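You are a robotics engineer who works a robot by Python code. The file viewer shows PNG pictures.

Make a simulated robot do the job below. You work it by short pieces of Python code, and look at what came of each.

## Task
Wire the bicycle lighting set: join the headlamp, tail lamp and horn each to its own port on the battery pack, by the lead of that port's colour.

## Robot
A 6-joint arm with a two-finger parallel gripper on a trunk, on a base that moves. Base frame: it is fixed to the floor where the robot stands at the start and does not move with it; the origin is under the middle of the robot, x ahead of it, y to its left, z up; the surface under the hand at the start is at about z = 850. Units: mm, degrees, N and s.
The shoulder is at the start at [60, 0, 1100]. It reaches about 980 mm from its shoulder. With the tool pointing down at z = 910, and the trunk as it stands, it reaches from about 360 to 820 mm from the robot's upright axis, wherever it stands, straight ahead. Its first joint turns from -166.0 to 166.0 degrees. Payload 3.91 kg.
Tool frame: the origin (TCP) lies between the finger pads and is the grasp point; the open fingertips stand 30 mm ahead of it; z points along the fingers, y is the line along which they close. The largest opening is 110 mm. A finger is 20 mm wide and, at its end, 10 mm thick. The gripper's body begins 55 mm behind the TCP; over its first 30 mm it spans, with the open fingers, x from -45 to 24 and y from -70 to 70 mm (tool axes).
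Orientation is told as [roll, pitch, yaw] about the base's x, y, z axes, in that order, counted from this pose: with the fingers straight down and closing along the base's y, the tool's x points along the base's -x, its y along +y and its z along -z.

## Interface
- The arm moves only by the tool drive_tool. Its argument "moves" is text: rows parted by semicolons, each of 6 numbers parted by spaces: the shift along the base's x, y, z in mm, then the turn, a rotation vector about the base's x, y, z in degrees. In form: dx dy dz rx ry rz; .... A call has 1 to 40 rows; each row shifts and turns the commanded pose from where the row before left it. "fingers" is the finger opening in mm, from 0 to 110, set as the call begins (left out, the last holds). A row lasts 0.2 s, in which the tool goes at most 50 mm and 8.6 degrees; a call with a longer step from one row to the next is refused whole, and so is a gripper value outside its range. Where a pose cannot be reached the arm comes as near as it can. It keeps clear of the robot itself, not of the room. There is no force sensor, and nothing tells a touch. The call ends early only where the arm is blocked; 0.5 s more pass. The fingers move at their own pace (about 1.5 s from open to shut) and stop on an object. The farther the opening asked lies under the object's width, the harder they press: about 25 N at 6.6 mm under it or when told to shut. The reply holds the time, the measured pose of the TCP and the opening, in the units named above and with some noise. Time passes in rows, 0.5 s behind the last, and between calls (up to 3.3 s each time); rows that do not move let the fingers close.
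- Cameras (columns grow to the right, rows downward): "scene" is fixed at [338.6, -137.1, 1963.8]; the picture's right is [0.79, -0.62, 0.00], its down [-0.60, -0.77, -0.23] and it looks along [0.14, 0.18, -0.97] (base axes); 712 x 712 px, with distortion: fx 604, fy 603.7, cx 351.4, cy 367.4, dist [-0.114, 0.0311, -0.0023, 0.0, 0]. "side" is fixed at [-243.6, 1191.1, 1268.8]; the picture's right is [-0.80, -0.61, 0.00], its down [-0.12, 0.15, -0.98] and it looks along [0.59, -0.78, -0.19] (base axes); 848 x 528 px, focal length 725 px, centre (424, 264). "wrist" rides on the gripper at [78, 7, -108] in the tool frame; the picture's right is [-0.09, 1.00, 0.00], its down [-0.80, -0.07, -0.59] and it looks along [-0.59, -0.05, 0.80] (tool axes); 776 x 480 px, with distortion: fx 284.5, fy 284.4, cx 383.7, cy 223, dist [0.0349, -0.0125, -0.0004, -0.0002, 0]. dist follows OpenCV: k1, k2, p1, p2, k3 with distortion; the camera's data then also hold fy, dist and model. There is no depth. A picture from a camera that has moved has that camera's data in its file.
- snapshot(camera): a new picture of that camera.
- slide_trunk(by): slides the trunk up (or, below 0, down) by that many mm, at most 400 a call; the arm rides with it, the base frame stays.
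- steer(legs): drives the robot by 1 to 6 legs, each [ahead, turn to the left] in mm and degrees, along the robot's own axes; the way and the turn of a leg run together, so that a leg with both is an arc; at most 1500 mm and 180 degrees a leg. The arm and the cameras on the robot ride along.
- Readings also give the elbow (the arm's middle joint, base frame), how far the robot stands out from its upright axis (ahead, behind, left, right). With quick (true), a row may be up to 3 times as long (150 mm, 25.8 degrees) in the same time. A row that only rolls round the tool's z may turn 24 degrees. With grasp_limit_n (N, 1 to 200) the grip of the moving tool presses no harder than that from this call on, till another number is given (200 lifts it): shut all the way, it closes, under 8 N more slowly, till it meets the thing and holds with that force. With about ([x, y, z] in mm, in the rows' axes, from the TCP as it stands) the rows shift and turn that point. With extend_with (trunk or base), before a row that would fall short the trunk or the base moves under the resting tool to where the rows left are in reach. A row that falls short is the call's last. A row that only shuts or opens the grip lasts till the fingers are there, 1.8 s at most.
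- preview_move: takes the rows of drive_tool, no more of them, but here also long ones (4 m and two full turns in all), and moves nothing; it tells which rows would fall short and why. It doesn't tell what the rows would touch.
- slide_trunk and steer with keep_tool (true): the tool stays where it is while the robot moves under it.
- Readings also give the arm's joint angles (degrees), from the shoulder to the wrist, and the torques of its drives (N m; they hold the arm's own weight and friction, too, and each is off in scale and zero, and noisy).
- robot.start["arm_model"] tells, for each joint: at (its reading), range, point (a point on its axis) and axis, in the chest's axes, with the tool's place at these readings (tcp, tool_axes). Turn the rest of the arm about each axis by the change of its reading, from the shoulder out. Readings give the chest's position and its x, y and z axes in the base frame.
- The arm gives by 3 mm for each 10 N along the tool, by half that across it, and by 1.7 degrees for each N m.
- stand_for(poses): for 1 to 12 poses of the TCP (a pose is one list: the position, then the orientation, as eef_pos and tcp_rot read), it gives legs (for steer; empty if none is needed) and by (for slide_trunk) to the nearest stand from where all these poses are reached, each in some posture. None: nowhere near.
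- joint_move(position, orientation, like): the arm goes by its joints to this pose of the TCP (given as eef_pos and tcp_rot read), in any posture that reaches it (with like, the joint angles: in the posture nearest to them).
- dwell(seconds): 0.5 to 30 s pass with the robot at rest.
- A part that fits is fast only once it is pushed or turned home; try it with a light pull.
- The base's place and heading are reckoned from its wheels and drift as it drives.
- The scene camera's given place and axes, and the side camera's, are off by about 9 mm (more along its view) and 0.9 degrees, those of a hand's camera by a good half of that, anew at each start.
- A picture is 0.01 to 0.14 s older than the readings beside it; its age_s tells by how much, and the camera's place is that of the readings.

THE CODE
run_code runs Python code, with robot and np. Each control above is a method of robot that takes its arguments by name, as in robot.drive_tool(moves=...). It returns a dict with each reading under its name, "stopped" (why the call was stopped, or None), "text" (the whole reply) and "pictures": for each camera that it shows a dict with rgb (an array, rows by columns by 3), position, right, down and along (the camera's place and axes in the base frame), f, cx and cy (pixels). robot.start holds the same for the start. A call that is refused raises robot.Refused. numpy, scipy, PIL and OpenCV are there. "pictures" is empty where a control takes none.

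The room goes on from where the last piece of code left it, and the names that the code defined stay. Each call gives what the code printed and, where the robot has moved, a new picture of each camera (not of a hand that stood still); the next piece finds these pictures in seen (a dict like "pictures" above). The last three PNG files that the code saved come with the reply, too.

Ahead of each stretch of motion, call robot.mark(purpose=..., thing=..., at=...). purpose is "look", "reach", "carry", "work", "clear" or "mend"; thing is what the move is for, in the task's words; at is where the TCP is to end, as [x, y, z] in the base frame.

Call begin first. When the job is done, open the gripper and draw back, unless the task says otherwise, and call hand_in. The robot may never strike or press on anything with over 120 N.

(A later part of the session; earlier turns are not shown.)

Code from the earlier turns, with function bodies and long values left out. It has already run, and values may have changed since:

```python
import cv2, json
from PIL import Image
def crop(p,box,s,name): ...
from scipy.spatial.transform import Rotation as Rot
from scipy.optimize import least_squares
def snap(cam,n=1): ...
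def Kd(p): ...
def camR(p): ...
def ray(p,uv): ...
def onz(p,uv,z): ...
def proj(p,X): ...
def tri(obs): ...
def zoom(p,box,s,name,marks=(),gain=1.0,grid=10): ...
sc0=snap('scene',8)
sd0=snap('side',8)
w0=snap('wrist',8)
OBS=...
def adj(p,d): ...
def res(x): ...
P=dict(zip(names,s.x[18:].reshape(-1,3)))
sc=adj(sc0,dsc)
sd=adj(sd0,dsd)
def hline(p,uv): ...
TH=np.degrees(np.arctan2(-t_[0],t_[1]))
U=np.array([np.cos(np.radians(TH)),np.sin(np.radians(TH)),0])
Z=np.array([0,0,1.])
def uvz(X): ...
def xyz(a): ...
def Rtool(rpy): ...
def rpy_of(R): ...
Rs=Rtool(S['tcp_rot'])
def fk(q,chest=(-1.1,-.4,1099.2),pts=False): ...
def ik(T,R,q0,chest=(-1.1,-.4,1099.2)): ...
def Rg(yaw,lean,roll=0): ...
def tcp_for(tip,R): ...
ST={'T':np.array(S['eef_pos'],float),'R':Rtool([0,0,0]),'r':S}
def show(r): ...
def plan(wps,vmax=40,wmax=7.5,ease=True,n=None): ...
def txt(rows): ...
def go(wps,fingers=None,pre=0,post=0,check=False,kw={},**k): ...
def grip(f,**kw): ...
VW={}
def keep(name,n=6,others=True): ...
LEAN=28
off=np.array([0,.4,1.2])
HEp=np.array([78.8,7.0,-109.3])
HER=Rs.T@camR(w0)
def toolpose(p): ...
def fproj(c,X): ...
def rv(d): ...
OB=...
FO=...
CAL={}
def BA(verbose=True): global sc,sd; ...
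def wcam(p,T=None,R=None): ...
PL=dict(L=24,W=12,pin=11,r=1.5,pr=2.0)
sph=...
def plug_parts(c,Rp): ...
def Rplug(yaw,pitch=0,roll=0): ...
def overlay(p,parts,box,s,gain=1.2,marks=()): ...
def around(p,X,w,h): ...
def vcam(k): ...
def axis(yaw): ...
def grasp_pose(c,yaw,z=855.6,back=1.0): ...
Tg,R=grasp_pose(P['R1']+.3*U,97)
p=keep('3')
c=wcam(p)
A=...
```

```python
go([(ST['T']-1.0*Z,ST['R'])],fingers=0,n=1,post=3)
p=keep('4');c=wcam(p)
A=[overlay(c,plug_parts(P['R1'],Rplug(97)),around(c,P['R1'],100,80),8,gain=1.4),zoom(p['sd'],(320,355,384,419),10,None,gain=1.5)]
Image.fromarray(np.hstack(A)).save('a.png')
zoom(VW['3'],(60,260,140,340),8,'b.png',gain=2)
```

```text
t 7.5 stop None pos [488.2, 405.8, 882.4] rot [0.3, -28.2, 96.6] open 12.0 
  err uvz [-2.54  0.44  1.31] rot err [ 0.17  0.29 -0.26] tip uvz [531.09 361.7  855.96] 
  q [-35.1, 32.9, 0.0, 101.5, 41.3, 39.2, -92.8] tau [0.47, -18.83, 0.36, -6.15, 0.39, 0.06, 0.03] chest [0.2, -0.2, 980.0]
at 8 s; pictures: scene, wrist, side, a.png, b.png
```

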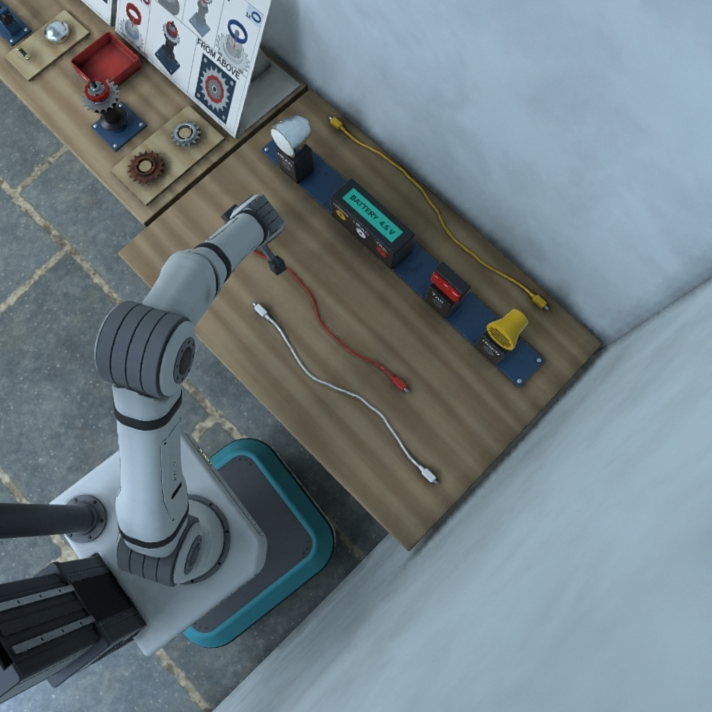

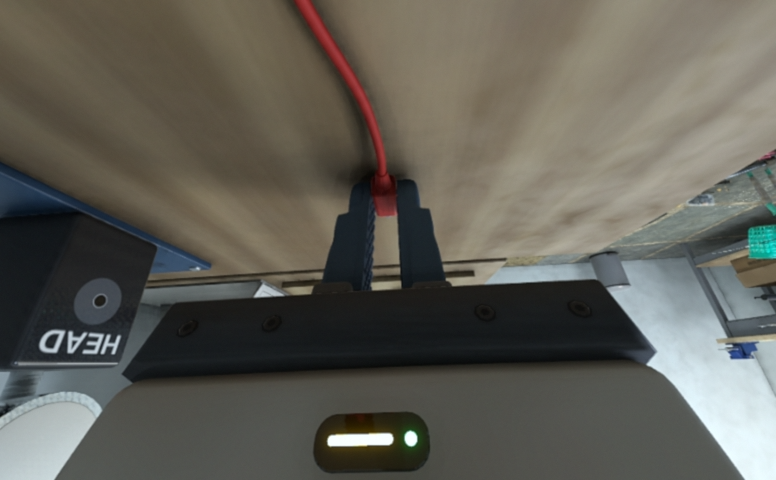

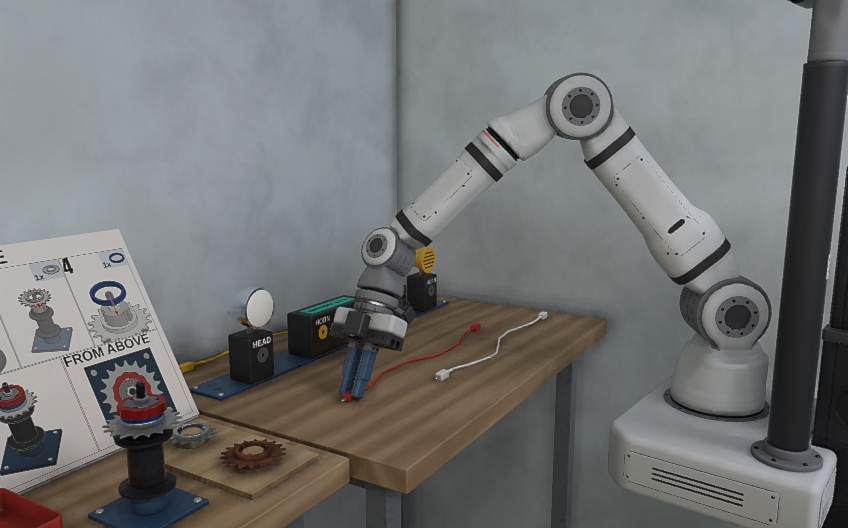

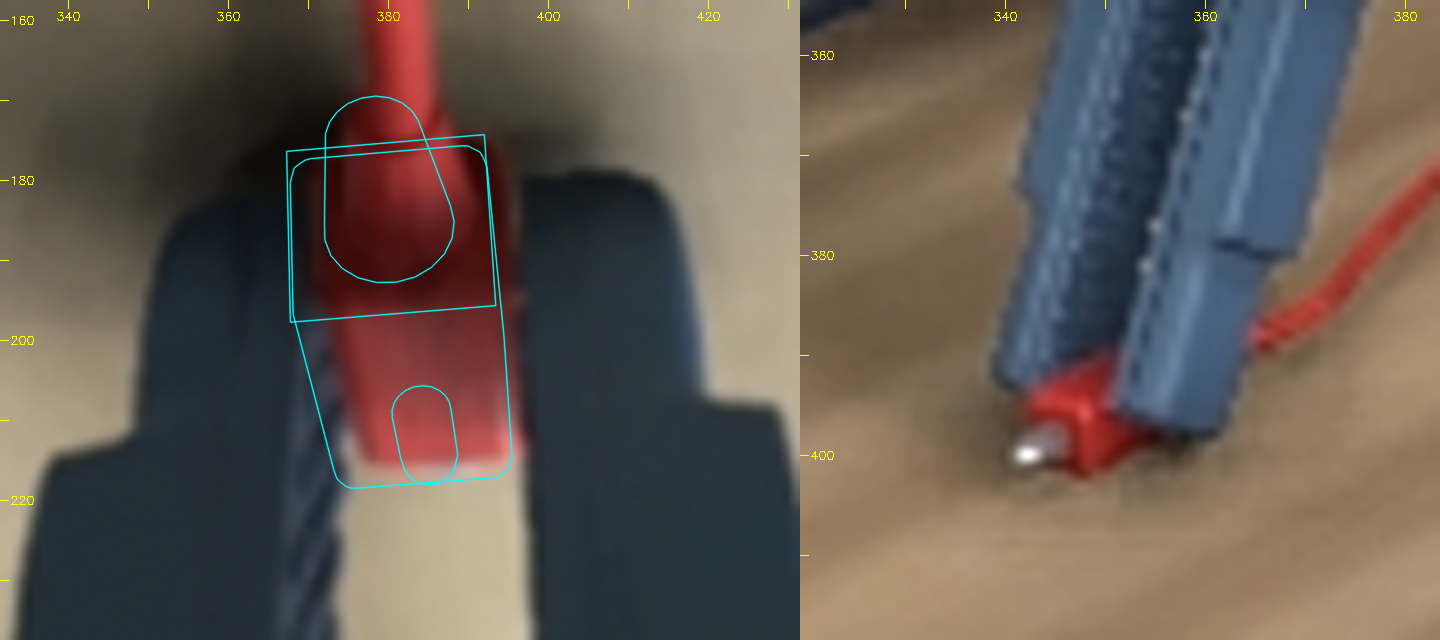

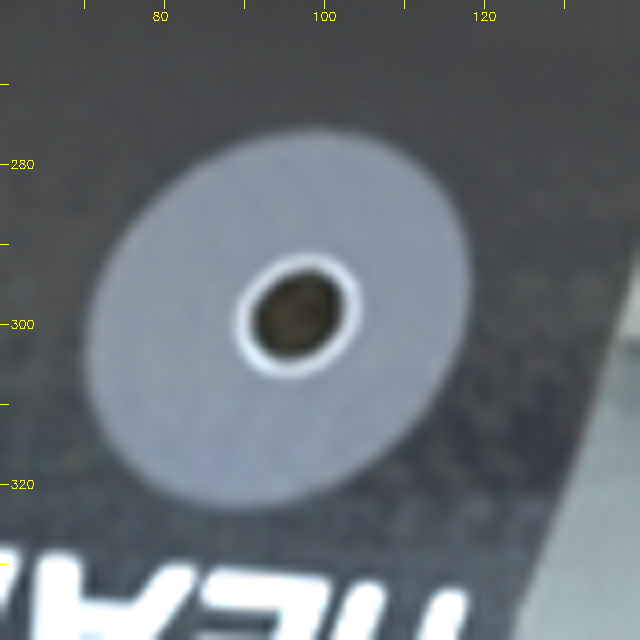

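```python
Rin=Rg(TH,LEAN)
def W(tipuvz,yaw,lean=None,roll=0):
    R=Rg(yaw,LEAN if lean is None else lean,roll);return (tcp_for(xyz(tipuvz),R),R)
b=uvz(P['bR'])
wp=[W((536,352,885),92),W((575,240,915),52),W((628,128,905),13),W((b[0]-45,b[1],b[2]-.5),TH)]
robot.mark(purpose='carry',thing='red lead, first plug, to the TAIL port of the battery pack',at=wp[-1][0].round(1).tolist())
go(wp,vmax=32,wmax=7.5)
p=keep('5');c=wcam(p)
Image.fromarray(zoom(c,(250,150,600,300),4,None,gain=1.3,marks=proj(c,[P['bR'],P['bW'],P['bY']]))).save('a.png')
zoom(p['sd'],(320,270,410,350),10,'b.png',gain=1.5)
```

```text
t 10.8 stop None pos [615.8, 189.2, 925.8] rot [0.0, -27.9, 6.8] open 12.1 
  err uvz [-2.22  2.93 -0.03] rot err [-0.01  0.1   0.26] tip uvz [647.39 117.85 899.29] 
  q [-21.1, 23.8, 0.0, 108.8, -19.0, 21.2, 30.5] tau [0.05, -16.79, 0.63, -6.3, -0.18, -0.55, 0.06] chest [0.1, -0.3, 980.0]
at 11 s; pictures: scene, wrist, side, a.png, b.png
```

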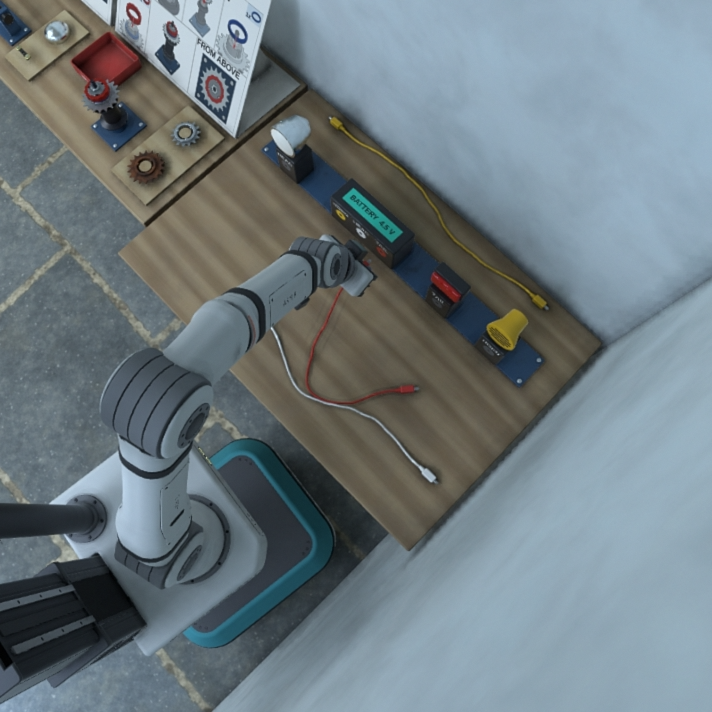

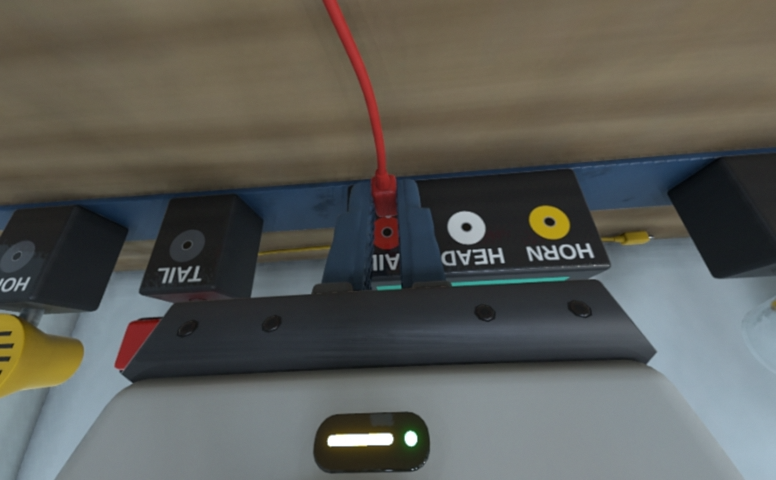

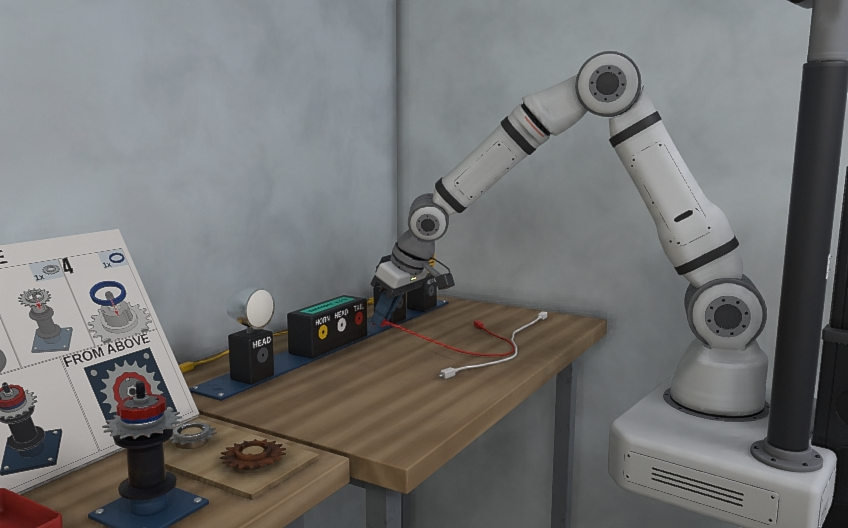

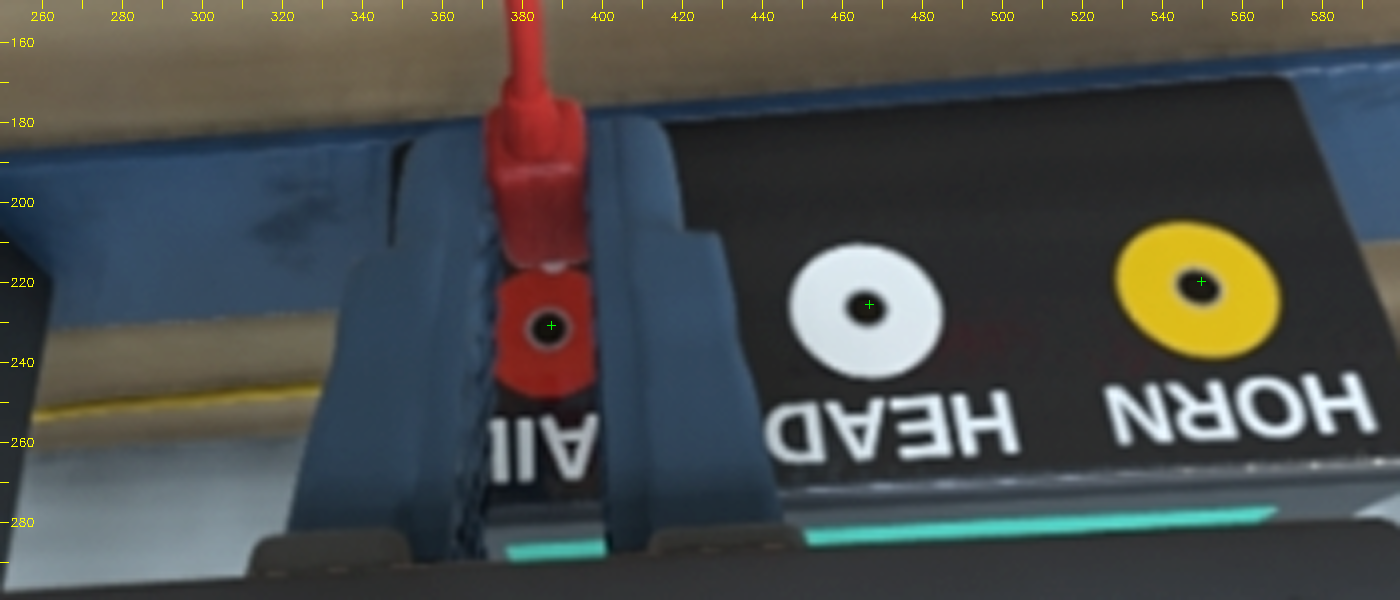

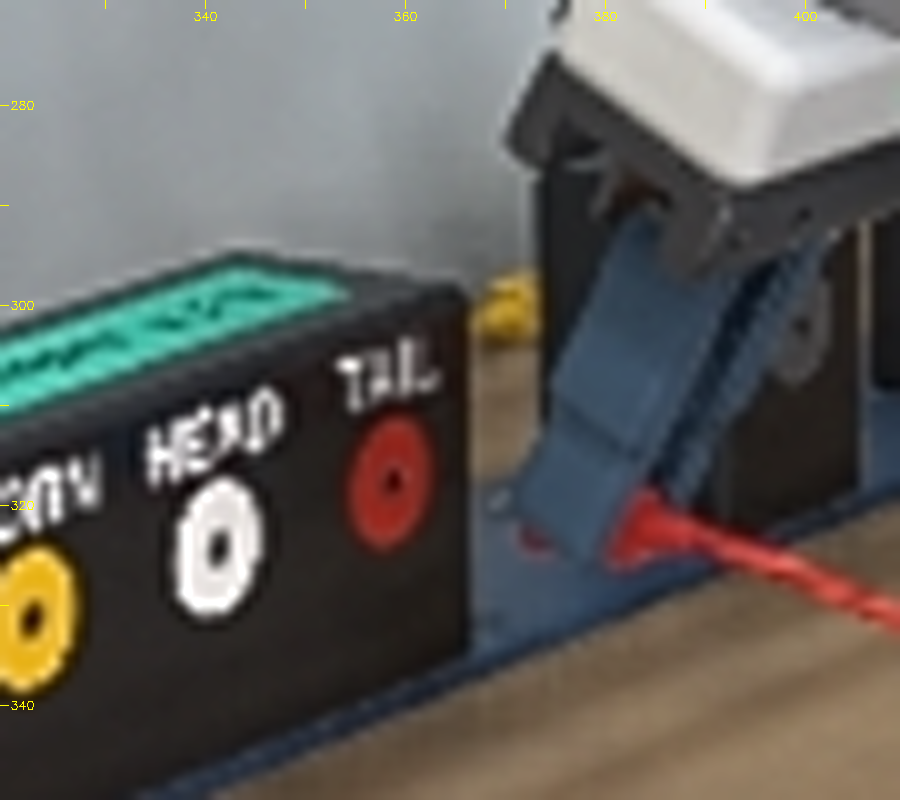

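```python
def toolpose(p):
    Rr=Rtool(p['r']['tcp_rot']);Rcam=camR(p)@HER.T
    R=Rot.from_matrix([Rr,Rcam]).mean().as_matrix()
    T=(np.array(p['r']['eef_pos'])+(p['position']-R@HEp))/2
    return T,R
def hole(p,uv,rad=7):
    uv=np.array(uv,float);s=6
    for it in range(2):
        x0,y0=np.round(uv).astype(int)-rad-2
        if x0<0 or y0<0: return None
        g=p['rgb'][y0:y0+2*rad+5,x0:x0+2*rad+5].astype(np.float32).max(2)
        g=cv2.resize(g,None,fx=s,fy=s,interpolation=cv2.INTER_CUBIC);c=g.shape[0]//2
        sub=cv2.GaussianBlur(g,(0,0),s)[c-3*s:c+3*s,c-3*s:c+3*s];iy,ix=np.unravel_index(sub.argmin(),sub.shape);iy+=c-3*s;ix+=c-3*s
        lo=sub.min();hi=np.percentile(g,60);m=(g<lo+.5*(hi-lo)).astype(np.uint8)
        n,lab=cv2.connectedComponents(m);yy,xx=np.nonzero(lab==lab[iy,ix])
        uv=np.array([x0+(xx.mean()+.5)/s-.5,y0+(yy.mean()+.5)/s-.5])
    return uv,round(np.sqrt(len(xx)/np.pi)/s,2)
def addholes(v,keys,rad=7):
    c=wcam(VW[v])
    for k in keys:
        u=proj(c,P[k]);h=hole(VW[v],u,rad);print(v,k,u,h)
        if h is not None: OB.append((v,k,tuple(h[0]),.25))
OB[:]=[o for o in OB if not(o[0]=='2' and o[1]=='dW')]
addholes('2',['dW']);addholes('3',['dW'],10);addholes('4',['dW'],10);addholes('5',['bY','bW','bR','dR','dY'])
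FO+=[('w','3',1,-1,(355.2,183.3)),('w','3',1,1,(411.2,178.8))]
BA()
p=VW['5']
Image.fromarray(np.hstack([zoom(p,(355,160,415,255),10,None,gain=1.6),zoom(p['sd'],(352,302,390,340),25,None,gain=1.6)])).save('a.png')
```

```text
2 dW [146.11 209.24] (array([146.35, 209.69]), np.float64(3.86))
3 dW [ 94.3  299.81] (array([ 96.78, 298.93]), np.float64(5.3))
4 dW [ 99.08 301.18] (array([ 99.7 , 300.44]), np.float64(5.22))
5 bY [548.17 220.27] (array([549.14, 221.36]), np.float64(4.72))
5 bW [465.37 225.82] (array([466.03, 226.69]), np.float64(4.62))
5 bR [386.24 231.1 ] (array([386.73, 231.78]), np.float64(4.15))
5 dR [184.58 244.66] (array([186.7 , 244.64]), np.float64(3.58))
5 dY [ 12.36 256.14] (array([ 16.47, 255.7 ]), np.float64(3.32))
  fin sd 2 -1 -1 [1.28 0.17]
cost 17.1 n 108 sc [-1.93 -7.79  4.01 -0.24  0.09 -0.25] sd [-6.35 -1.37  1.28 -0.23 -0.03  0.42] 
he [  80.59    7.38 -106.09] [0.26 0.19 0.06] +- [0.42 0.34 0.72 0.1  0.14 0.1 ] fin [ 9.42 29.61  0.87]
 view 0 [-0.02  0.01 -0.03 -0.01 -0.    0.03] vs cmd [-0.28 -0.09 -0.36]
 view 1 [ 0.15  0.21 -0.25  0.07  0.    0.05] vs cmd [-0.54 -0.22  0.49]
 view 2 [-0.11  0.12 -0.08 -0.02  0.08 -0.  ] vs cmd [-0.6   0.04  1.59]
 view 3 [ 0.29 -0.19  0.27  0.02 -0.04 -0.04] vs cmd [-2.62  1.42  0.98]
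 view 4 [-0.11  0.13  0.15  0.01 -0.03  0.03] vs cmd [-2.82  0.78  1.57]
 view 5 [-0.14 -0.22 -0.08 -0.12 -0.   -0.04] vs cmd [-2.26  2.27  0.46]
  bY [694.98 225.07 900.06] [0.58 0.64 0.68]
  bW [695.14 169.97 900.08] [0.62 0.55 0.68]
  bR [695.26 114.93 900.08] [0.68 0.52 0.68]
  dW [694.6  380.15 900.04] [0.59 0.75 0.67]
  dR [695.62 -30.41 900.03] [0.9  0.69 0.69]
  dY [ 695.94 -160.73  900.05] [1.15 1.14 0.69]
  R1 [533.15 362.24 856.84] [0.57 0.78 0.87]
  R2 [544.25 -83.86 856.83] [1.29 1.34 0.91]
  W1 [458.24 205.89 856.86] [0.71 0.69 0.9 ]
  W2 [ 459.31 -242.3   856.89] [1.24 1.34 0.91]
  s1 [707.66 461.19 856.73] [0.89 1.09 1.01]
  s2 [ 708.77 -242.17  856.55] [1.79 1.61 1.82]
  l1 [710.36 235.8  933.53] [1.12 0.92 1.19]
  l2 [710.85 104.49 933.42] [1.25 0.98 1.29]
  l3 [740.7  235.53 934.16] [1.18 0.95 1.22]
  l4 [740.68 104.   934.84] [1.27 0.99 1.29]
at 11 s; pictures: a.png
```

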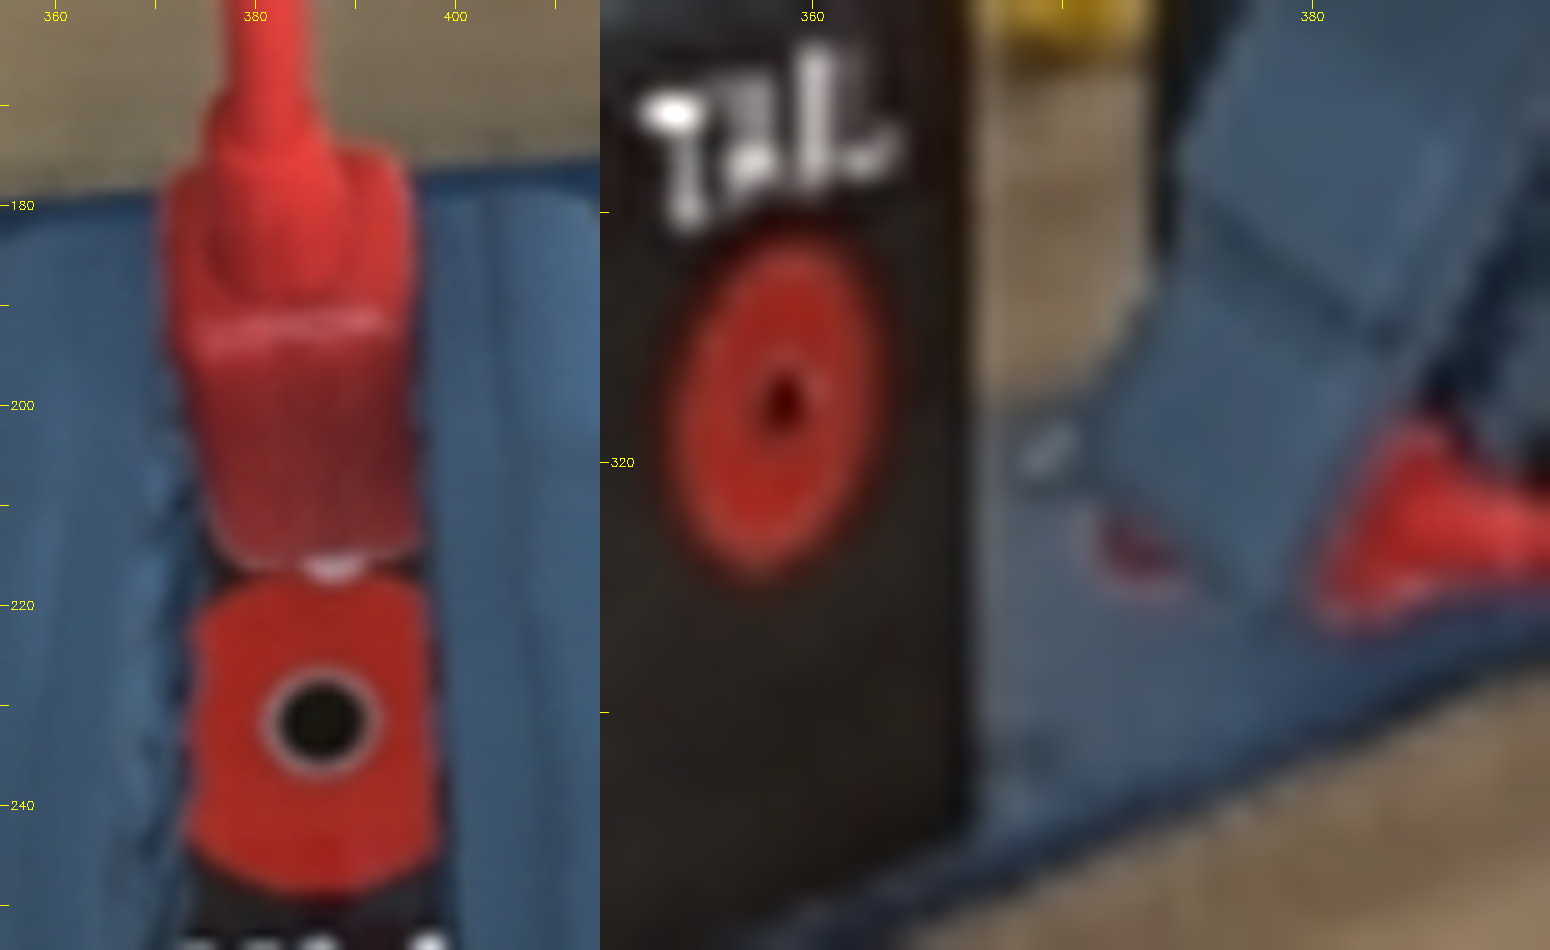

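```python
TH=6.543582508570903+np.degrees(np.arctan2(uvz(P['dY'])[0]-uvz(P['dW'])[0],541));print('port axis',TH)
Rt2h=Rg(0,LEAN)   # tool axes in the 'level plug' frame
def plug_world(T,R,g):
    # g=(s,y,h,pitch,yaw): plug centre from the fingertip centre, in the level frame
    Rh=R@Rt2h.T;c=T+30*R[:,2]+Rh@np.array(g[:3]);return c,Rh@Rplug(g[4],g[3])
def showplug(v,g,name='a.png',T=None,R=None):
    p=VW[v]
    if T is None: T,R=CAL['tp'][v] if v in CAL['tp'] else p['pnp'] if 'pnp' in p else toolpose(p)
    c,Rp=plug_world(T,R,g);parts=plug_parts(c,Rp)[:3];w=wcam(p,T,R);s_=adj(p['sd'],CAL['x'][6:12])
    Image.fromarray(np.hstack([overlay(w,parts,(355,160,415,250),10,gain=1.6),overlay(s_,parts,around(s_,c,45,45),20,gain=1.6)])).save(name)
    return c,Rp
T4,R4=CAL['tp']['4'];g4=(R4@Rt2h.T).T@(P['R1']-T4-30*R4[:,2]);print(g4)
G=[0,0,0,0,0]
c,Rp=showplug('5',G);print(uvz(c),uvz(Rp[:,0]),uvz(P['bR']))
showplug('4',G,'b.png')
```

```text
port axis 6.6861173477992715
[ 0.18 -2.3   0.62]
[647.38 117.12 899.79] [ 1.  0. -0.] [695.26 114.93 900.08]
at 11 s; pictures: a.png, b.png
```

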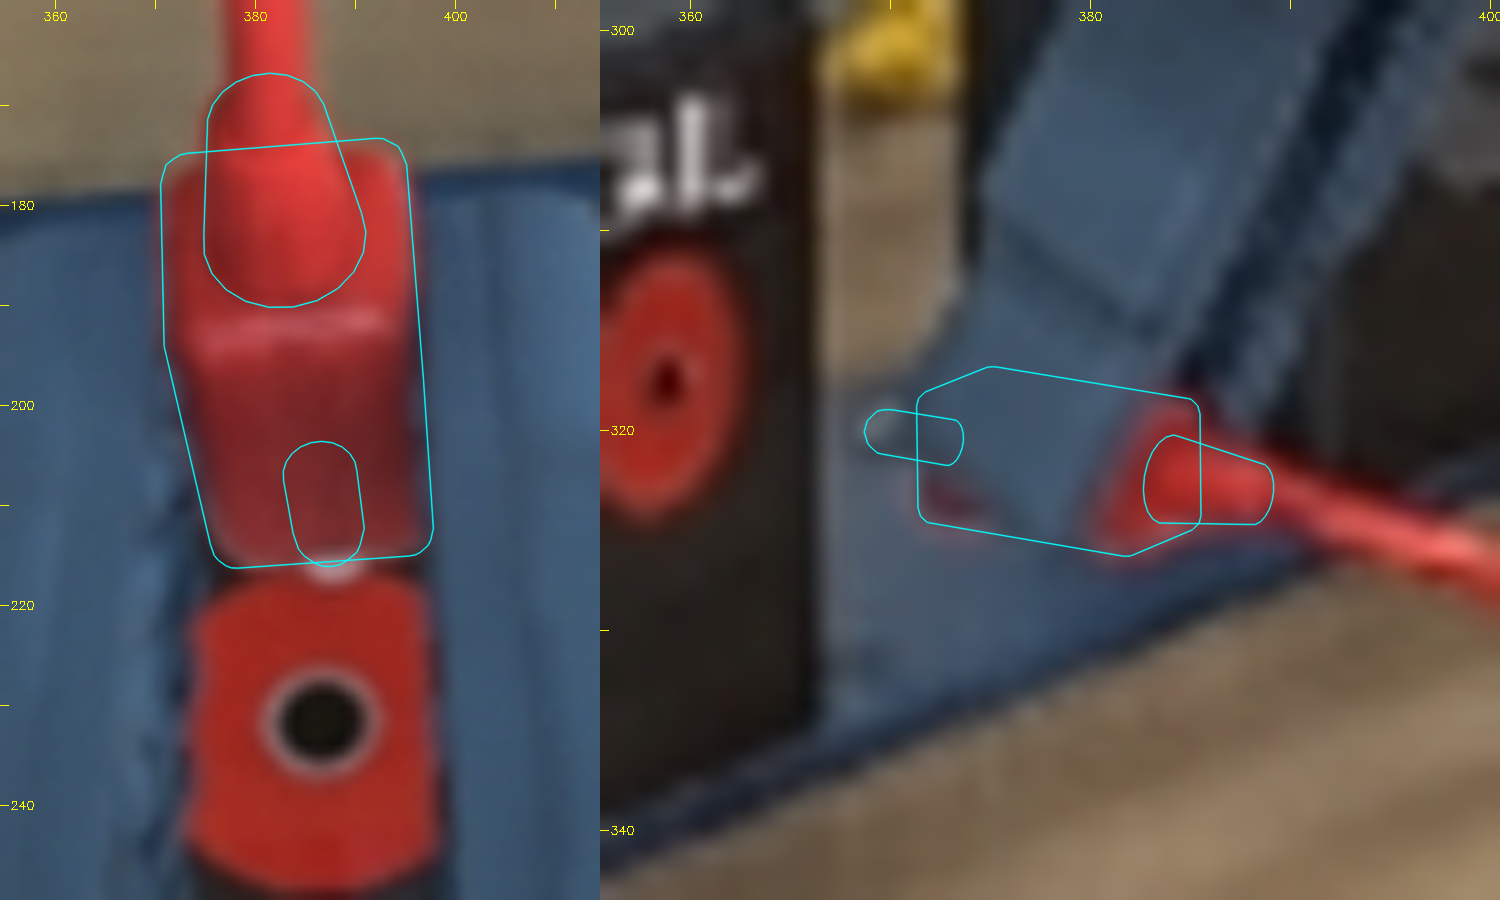

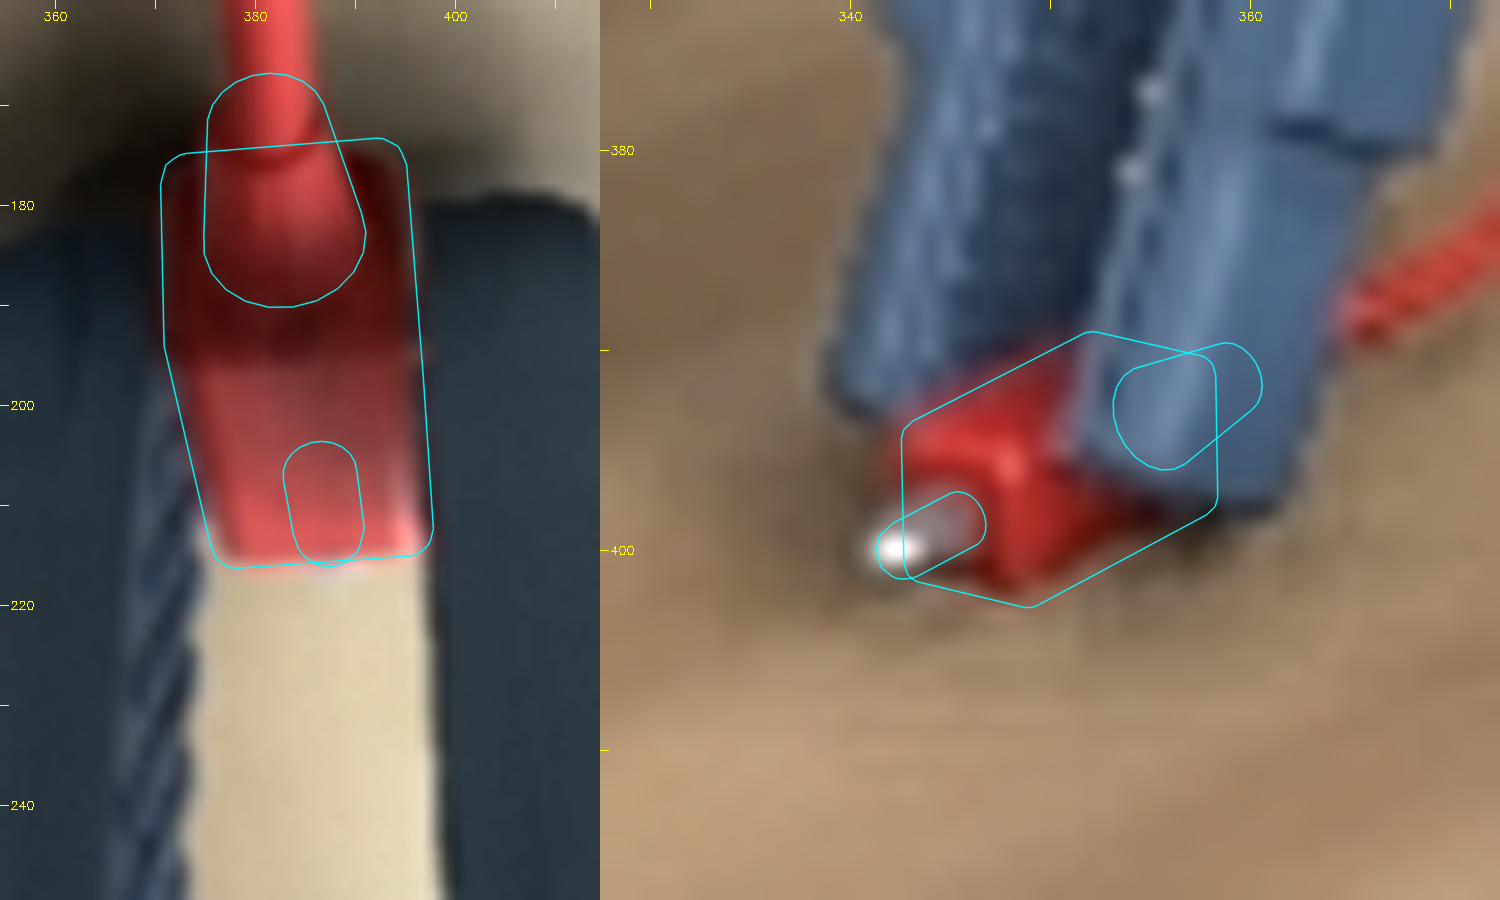

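```python
PL.update(pin=10)
G=[.3,0,.3,0,0]
UA=axis(TH);VA=np.array([-UA[1],UA[0],0]);Rin=Rg(TH,LEAN)
PORTS=['dW','bY','bW','bR','dR','dY']
def pnp(v,keys,quiet=False):
    p=VW[v];T0,R0_=toolpose(p);c=wcam(p);obs=[]
    for k in keys:
        u=proj(c,P[k])
        if not(10<u[0]<766 and 10<u[1]<330): continue
        h=hole(p,u,9)
        if h is not None and 2.2<h[1]<8 and np.linalg.norm(h[0]-u)<5: obs.append((k,h[0]))
        elif not quiet: print('  skip',k,u,h)
    def f(x):
        T=T0+x[:3];R=rv(x[3:])@R0_;cam=(T+R@CAL['hp'],R@CAL['hR'],p)
        return np.r_[np.ravel([(fproj(cam,P[k])-u)/.2 for k,u in obs]),x[:3]/.7,x[3:]/.12]
    s=least_squares(f,np.zeros(6));T=T0+s.x[:3];R=rv(s.x[3:])@R0_;p['pnp']=(T,R);p['obs']=obs
    if not quiet: print('pnp',[k for k,u in obs],'corr',s.x,'res',s.fun[:-6]*.2)
    return T,R
def gap(v,port,g):
    T,R=VW[v]['pnp'];c,Rp=plug_world(T,R,g);tip=c+Rp[:,0]*(PL['L']/2+PL['pin']);d=tip-P[port]
    e=np.array([d@UA,d@VA,d[2]]);a=Rp[:,0]
    print('pin tip - hole (in, left, up)',e,'axis yaw,pitch',np.degrees([a@VA,a[2]]),'tool-cmd',uvz(T-VW[v]['Tc']));return e
def shift(d): return ST['T']+d[0]*UA+d[1]*VA+d[2]*Z
pnp('5',PORTS);e=gap('5','bR',G)
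T=shift(np.array([-3,0,0])-e)
robot.mark(purpose='carry',thing='red lead, first plug, to the TAIL port of the battery pack',at=T.round(1).tolist())
go([(T,Rin)],vmax=12)
keep('6');pnp('6',['bY','bW','dR','dY']);e=gap('6','bR',G);showplug('6',G)
```

```text
pnp ['bY', 'bW', 'bR', 'dR', 'dY'] corr [-0.15 -0.23 -0.09 -0.12 -0.01 -0.04] res [-0.03 -0.04 -0.   -0.    0.05 -0.   -0.01  0.06 -0.02 -0.02]
pin tip - hole (in, left, up) [-25.08   2.36  -0.01] axis yaw,pitch [ 0.13 -0.03] tool-cmd [-2.27  2.26  0.45]
t 11.8 stop None pos [640.4, 188.1, 926.5] rot [-0.3, -27.9, 7.0] open 12.0 
  err uvz [0.01 1.34 0.66] rot err [-0.28  0.07  0.17] tip uvz [671.7  113.85 899.99] 
  q [-20.0, 26.4, 0.0, 104.4, -16.3, 22.8, 26.7] tau [0.64, -17.45, 0.51, -6.54, -0.14, -0.54, 0.05] chest [0.3, -0.3, 980.0]
pnp ['bY', 'bW', 'dR'] corr [-0.09 -0.1   0.38  0.01 -0.    0.03] res [ 0.05 -0.02 -0.06  0.03  0.    0.  ]
pin tip - hole (in, left, up) [-0.76 -1.39  0.79] axis yaw,pitch [ 0.22 -0.04] tool-cmd [-0.02  0.83  1.25]
at 12 s; pictures: scene, wrist, side, a.png
```

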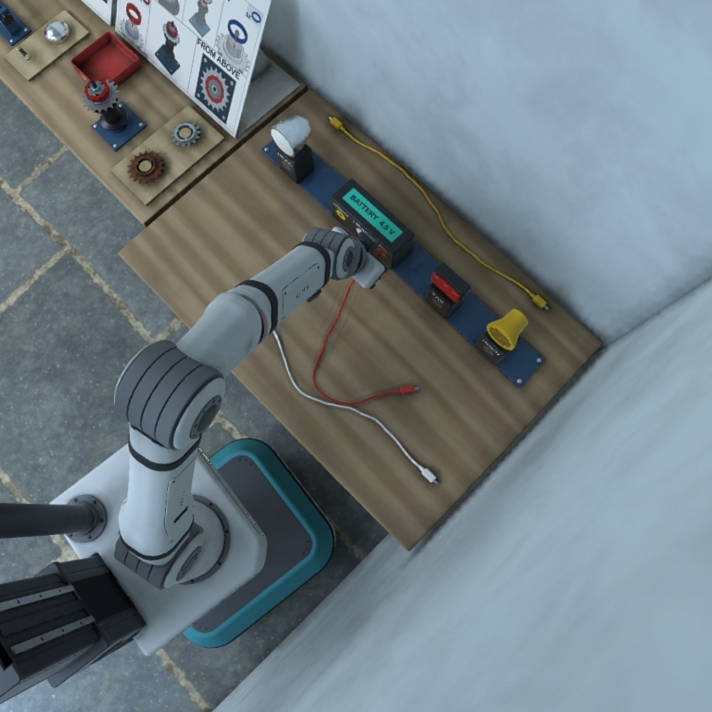

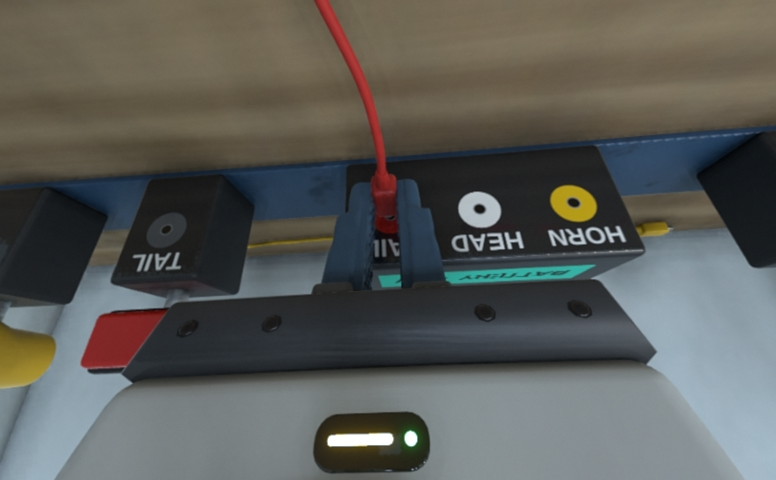

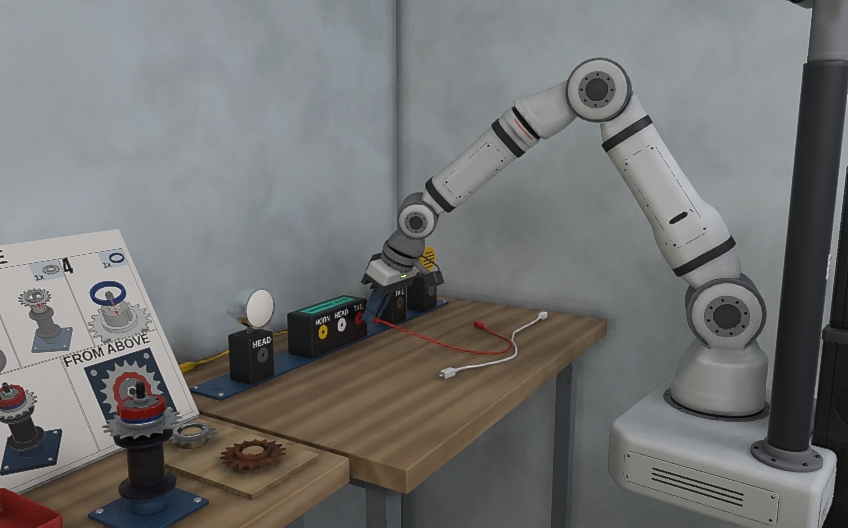

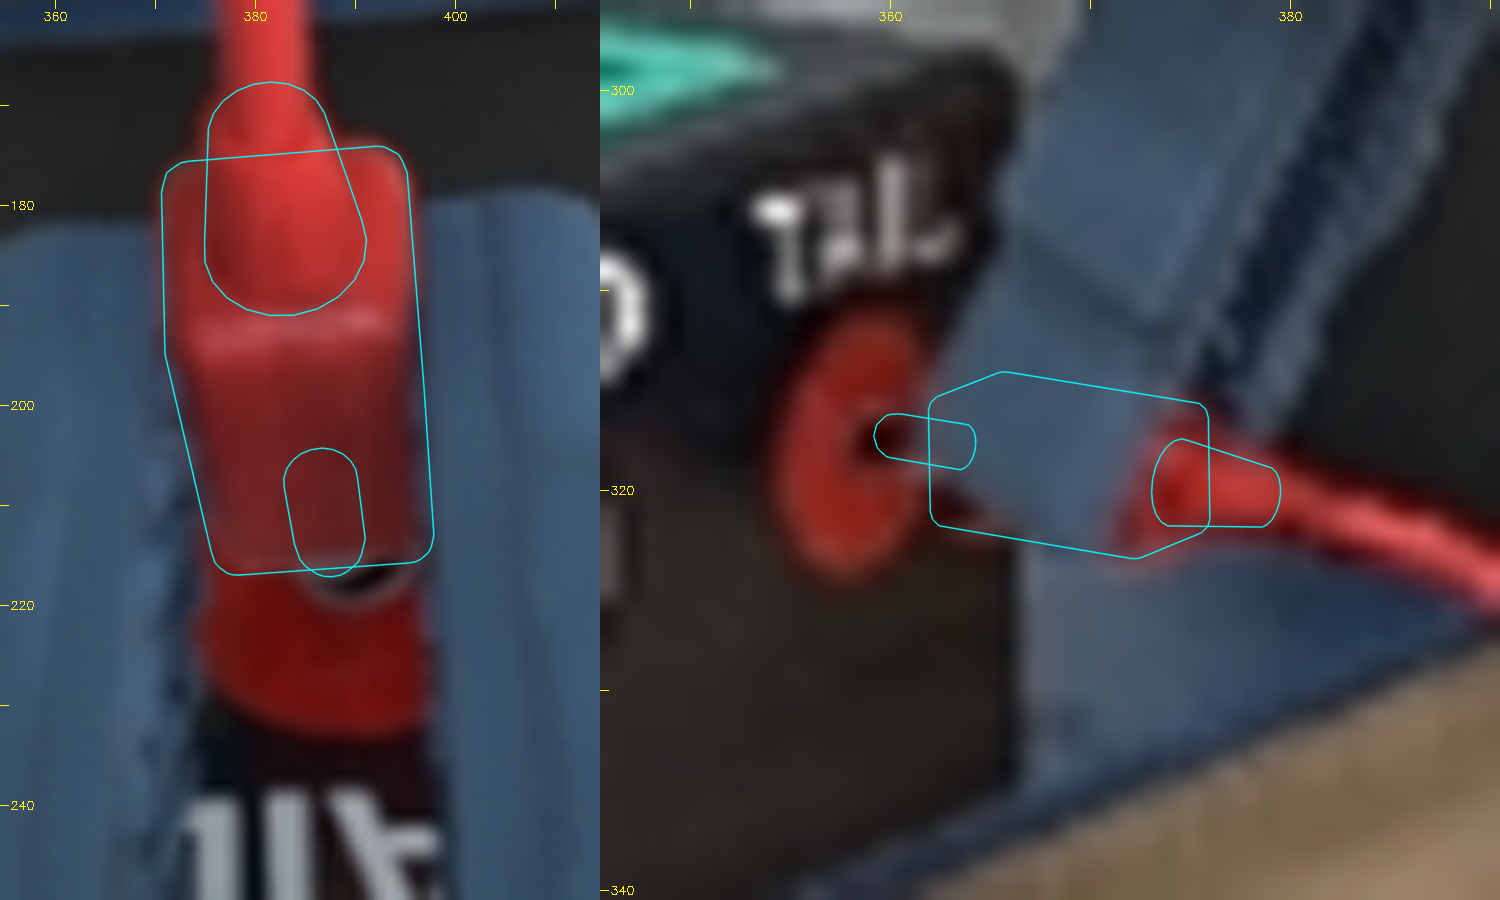

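```python
G=[.2,0,.1,0,0]
go([(shift([0,1.4,-.6]),Rin)],n=1)
keep('7');pnp('7',['bY','bW','dR']);e=gap('7','bR',G);showplug('7',G)
```

```text
t 12.5 stop None pos [640.7, 189.1, 924.9] rot [-0.1, -27.9, 6.8] open 12.0 
  err uvz [ 0.43  0.9  -0.34] rot err [-0.1   0.09  0.07] tip uvz [672.11 114.87 898.39] 
  q [-20.2, 26.4, 0.0, 104.5, -16.6, 22.6, 27.3] tau [0.12, -17.7, 0.43, -6.58, -0.16, -0.56, 0.03] chest [0.3, -0.3, 980.0]
pnp ['bY', 'bW', 'dR'] corr [-0.47  0.32 -0.14 -0.03  0.    0.05] res [ 0.03 -0.03 -0.02  0.01  0.    0.01]
pin tip - hole (in, left, up) [-1.41  0.18 -0.88] axis yaw,pitch [ 0.19 -0.05] tool-cmd [-0.56  1.01  0.38]
at 12 s; pictures: scene, wrist, side, a.png
```

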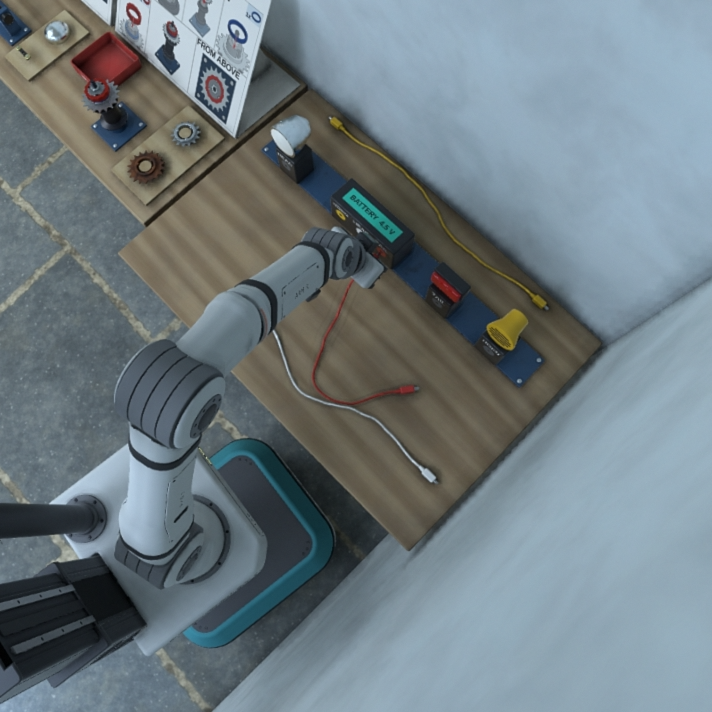

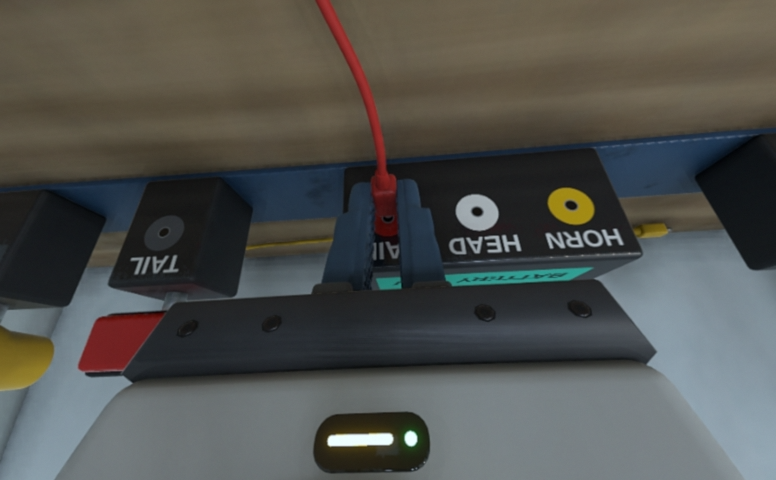

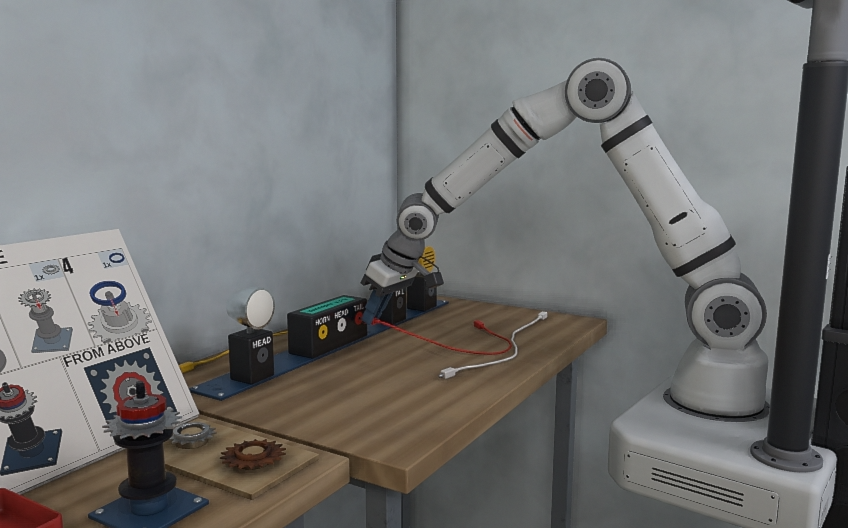

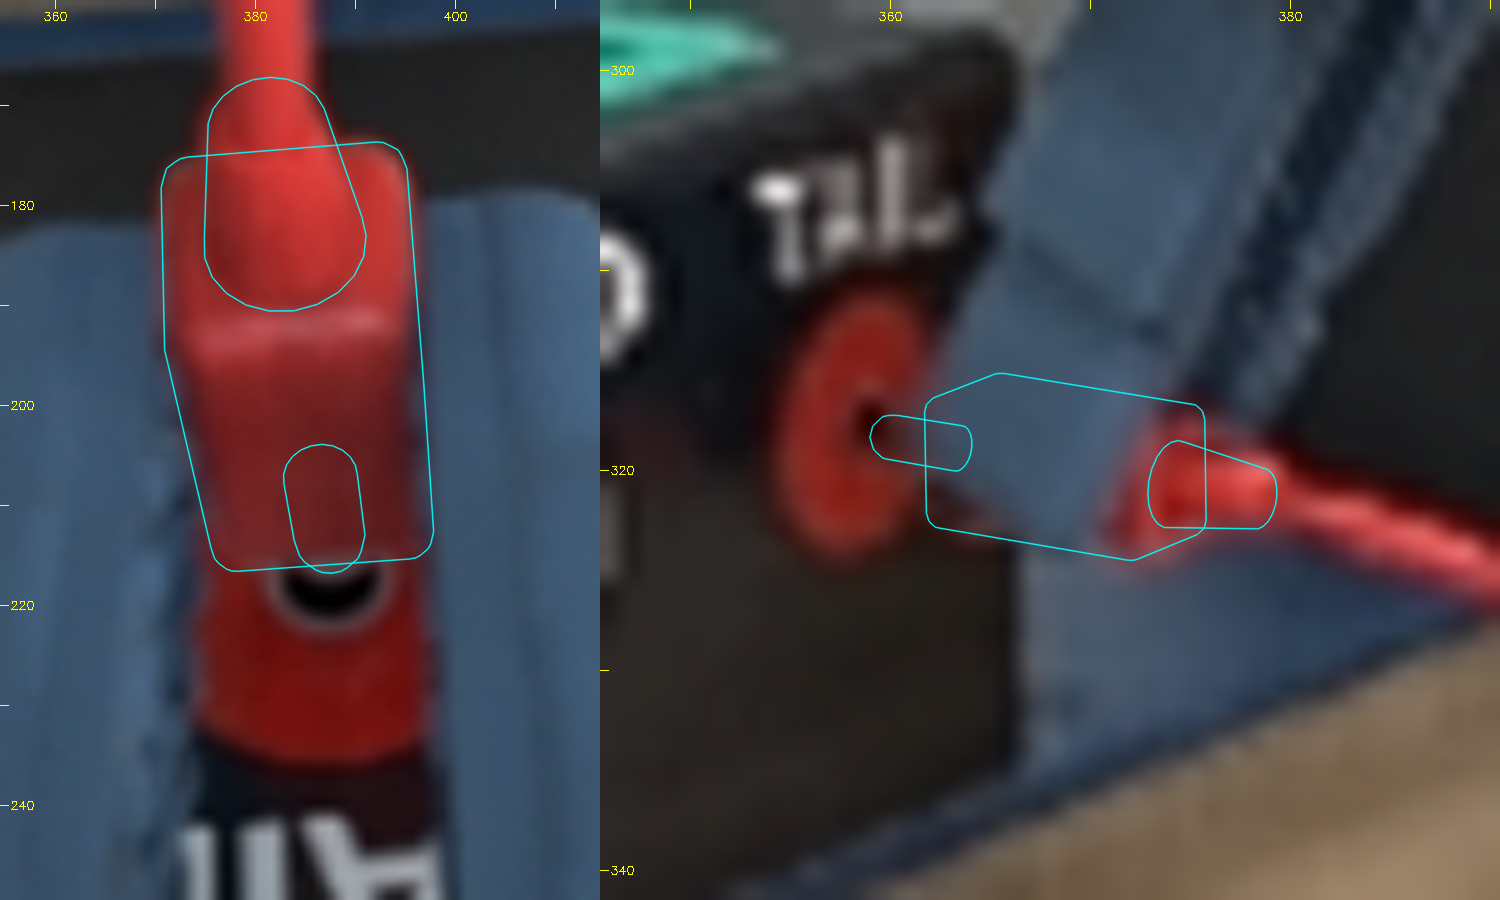

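```python
T1=shift([1.0,-.1,.6]);T2=shift([13.5,-.1,.6])
robot.mark(purpose='work',thing='push the red plug into the TAIL port of the battery pack',at=T2.round(1).tolist())
def rows_to(pts,R=None,fingers=None):
    pts=[ST['T']]+[np.array(p) for p in pts];rows=np.c_[np.diff(pts,axis=0),np.zeros((len(pts)-1,3))]
    a=dict(moves=txt(rows))
    if fingers is not None:a['fingers']=fingers
    r=robot.drive_tool(**a);ST['T']=pts[-1];ST['r']=r;show(r)
rows_to([T1]+[T1+(T2-T1)*f for f in (.2,.45,.75,1,1)])
keep('8');pnp('8',['bY','bW','dR']);e=gap('8','bR',G);showplug('8',G)
```

```text
t 13.8 stop None pos [651.7, 189.2, 925.3] rot [-0.2, -27.3, 6.9] open 12.0 
  err uvz [-2.13 -0.19 -0.54] rot err [-0.26  0.67  0.12] tip uvz [682.78 113.68 898.64] 
  q [-19.8, 27.8, 0.0, 101.8, -14.7, 24.5, 24.9] tau [2.08, -18.93, 0.45, -10.41, -0.59, -2.31, 0.03] chest [-0.3, -0.2, 980.0]
pnp ['bY', 'bW', 'dR'] corr [-1.18  0.08  0.43 -0.13 -0.01  0.07] res [ 0.05 -0.05 -0.01 -0.01 -0.03  0.06]
pin tip - hole (in, left, up) [ 8.58 -0.28 -0.32] axis yaw,pitch [ 0.22 -0.68] tool-cmd [-3.78  0.66  0.74]
at 14 s; pictures: scene, wrist, side, a.png
```

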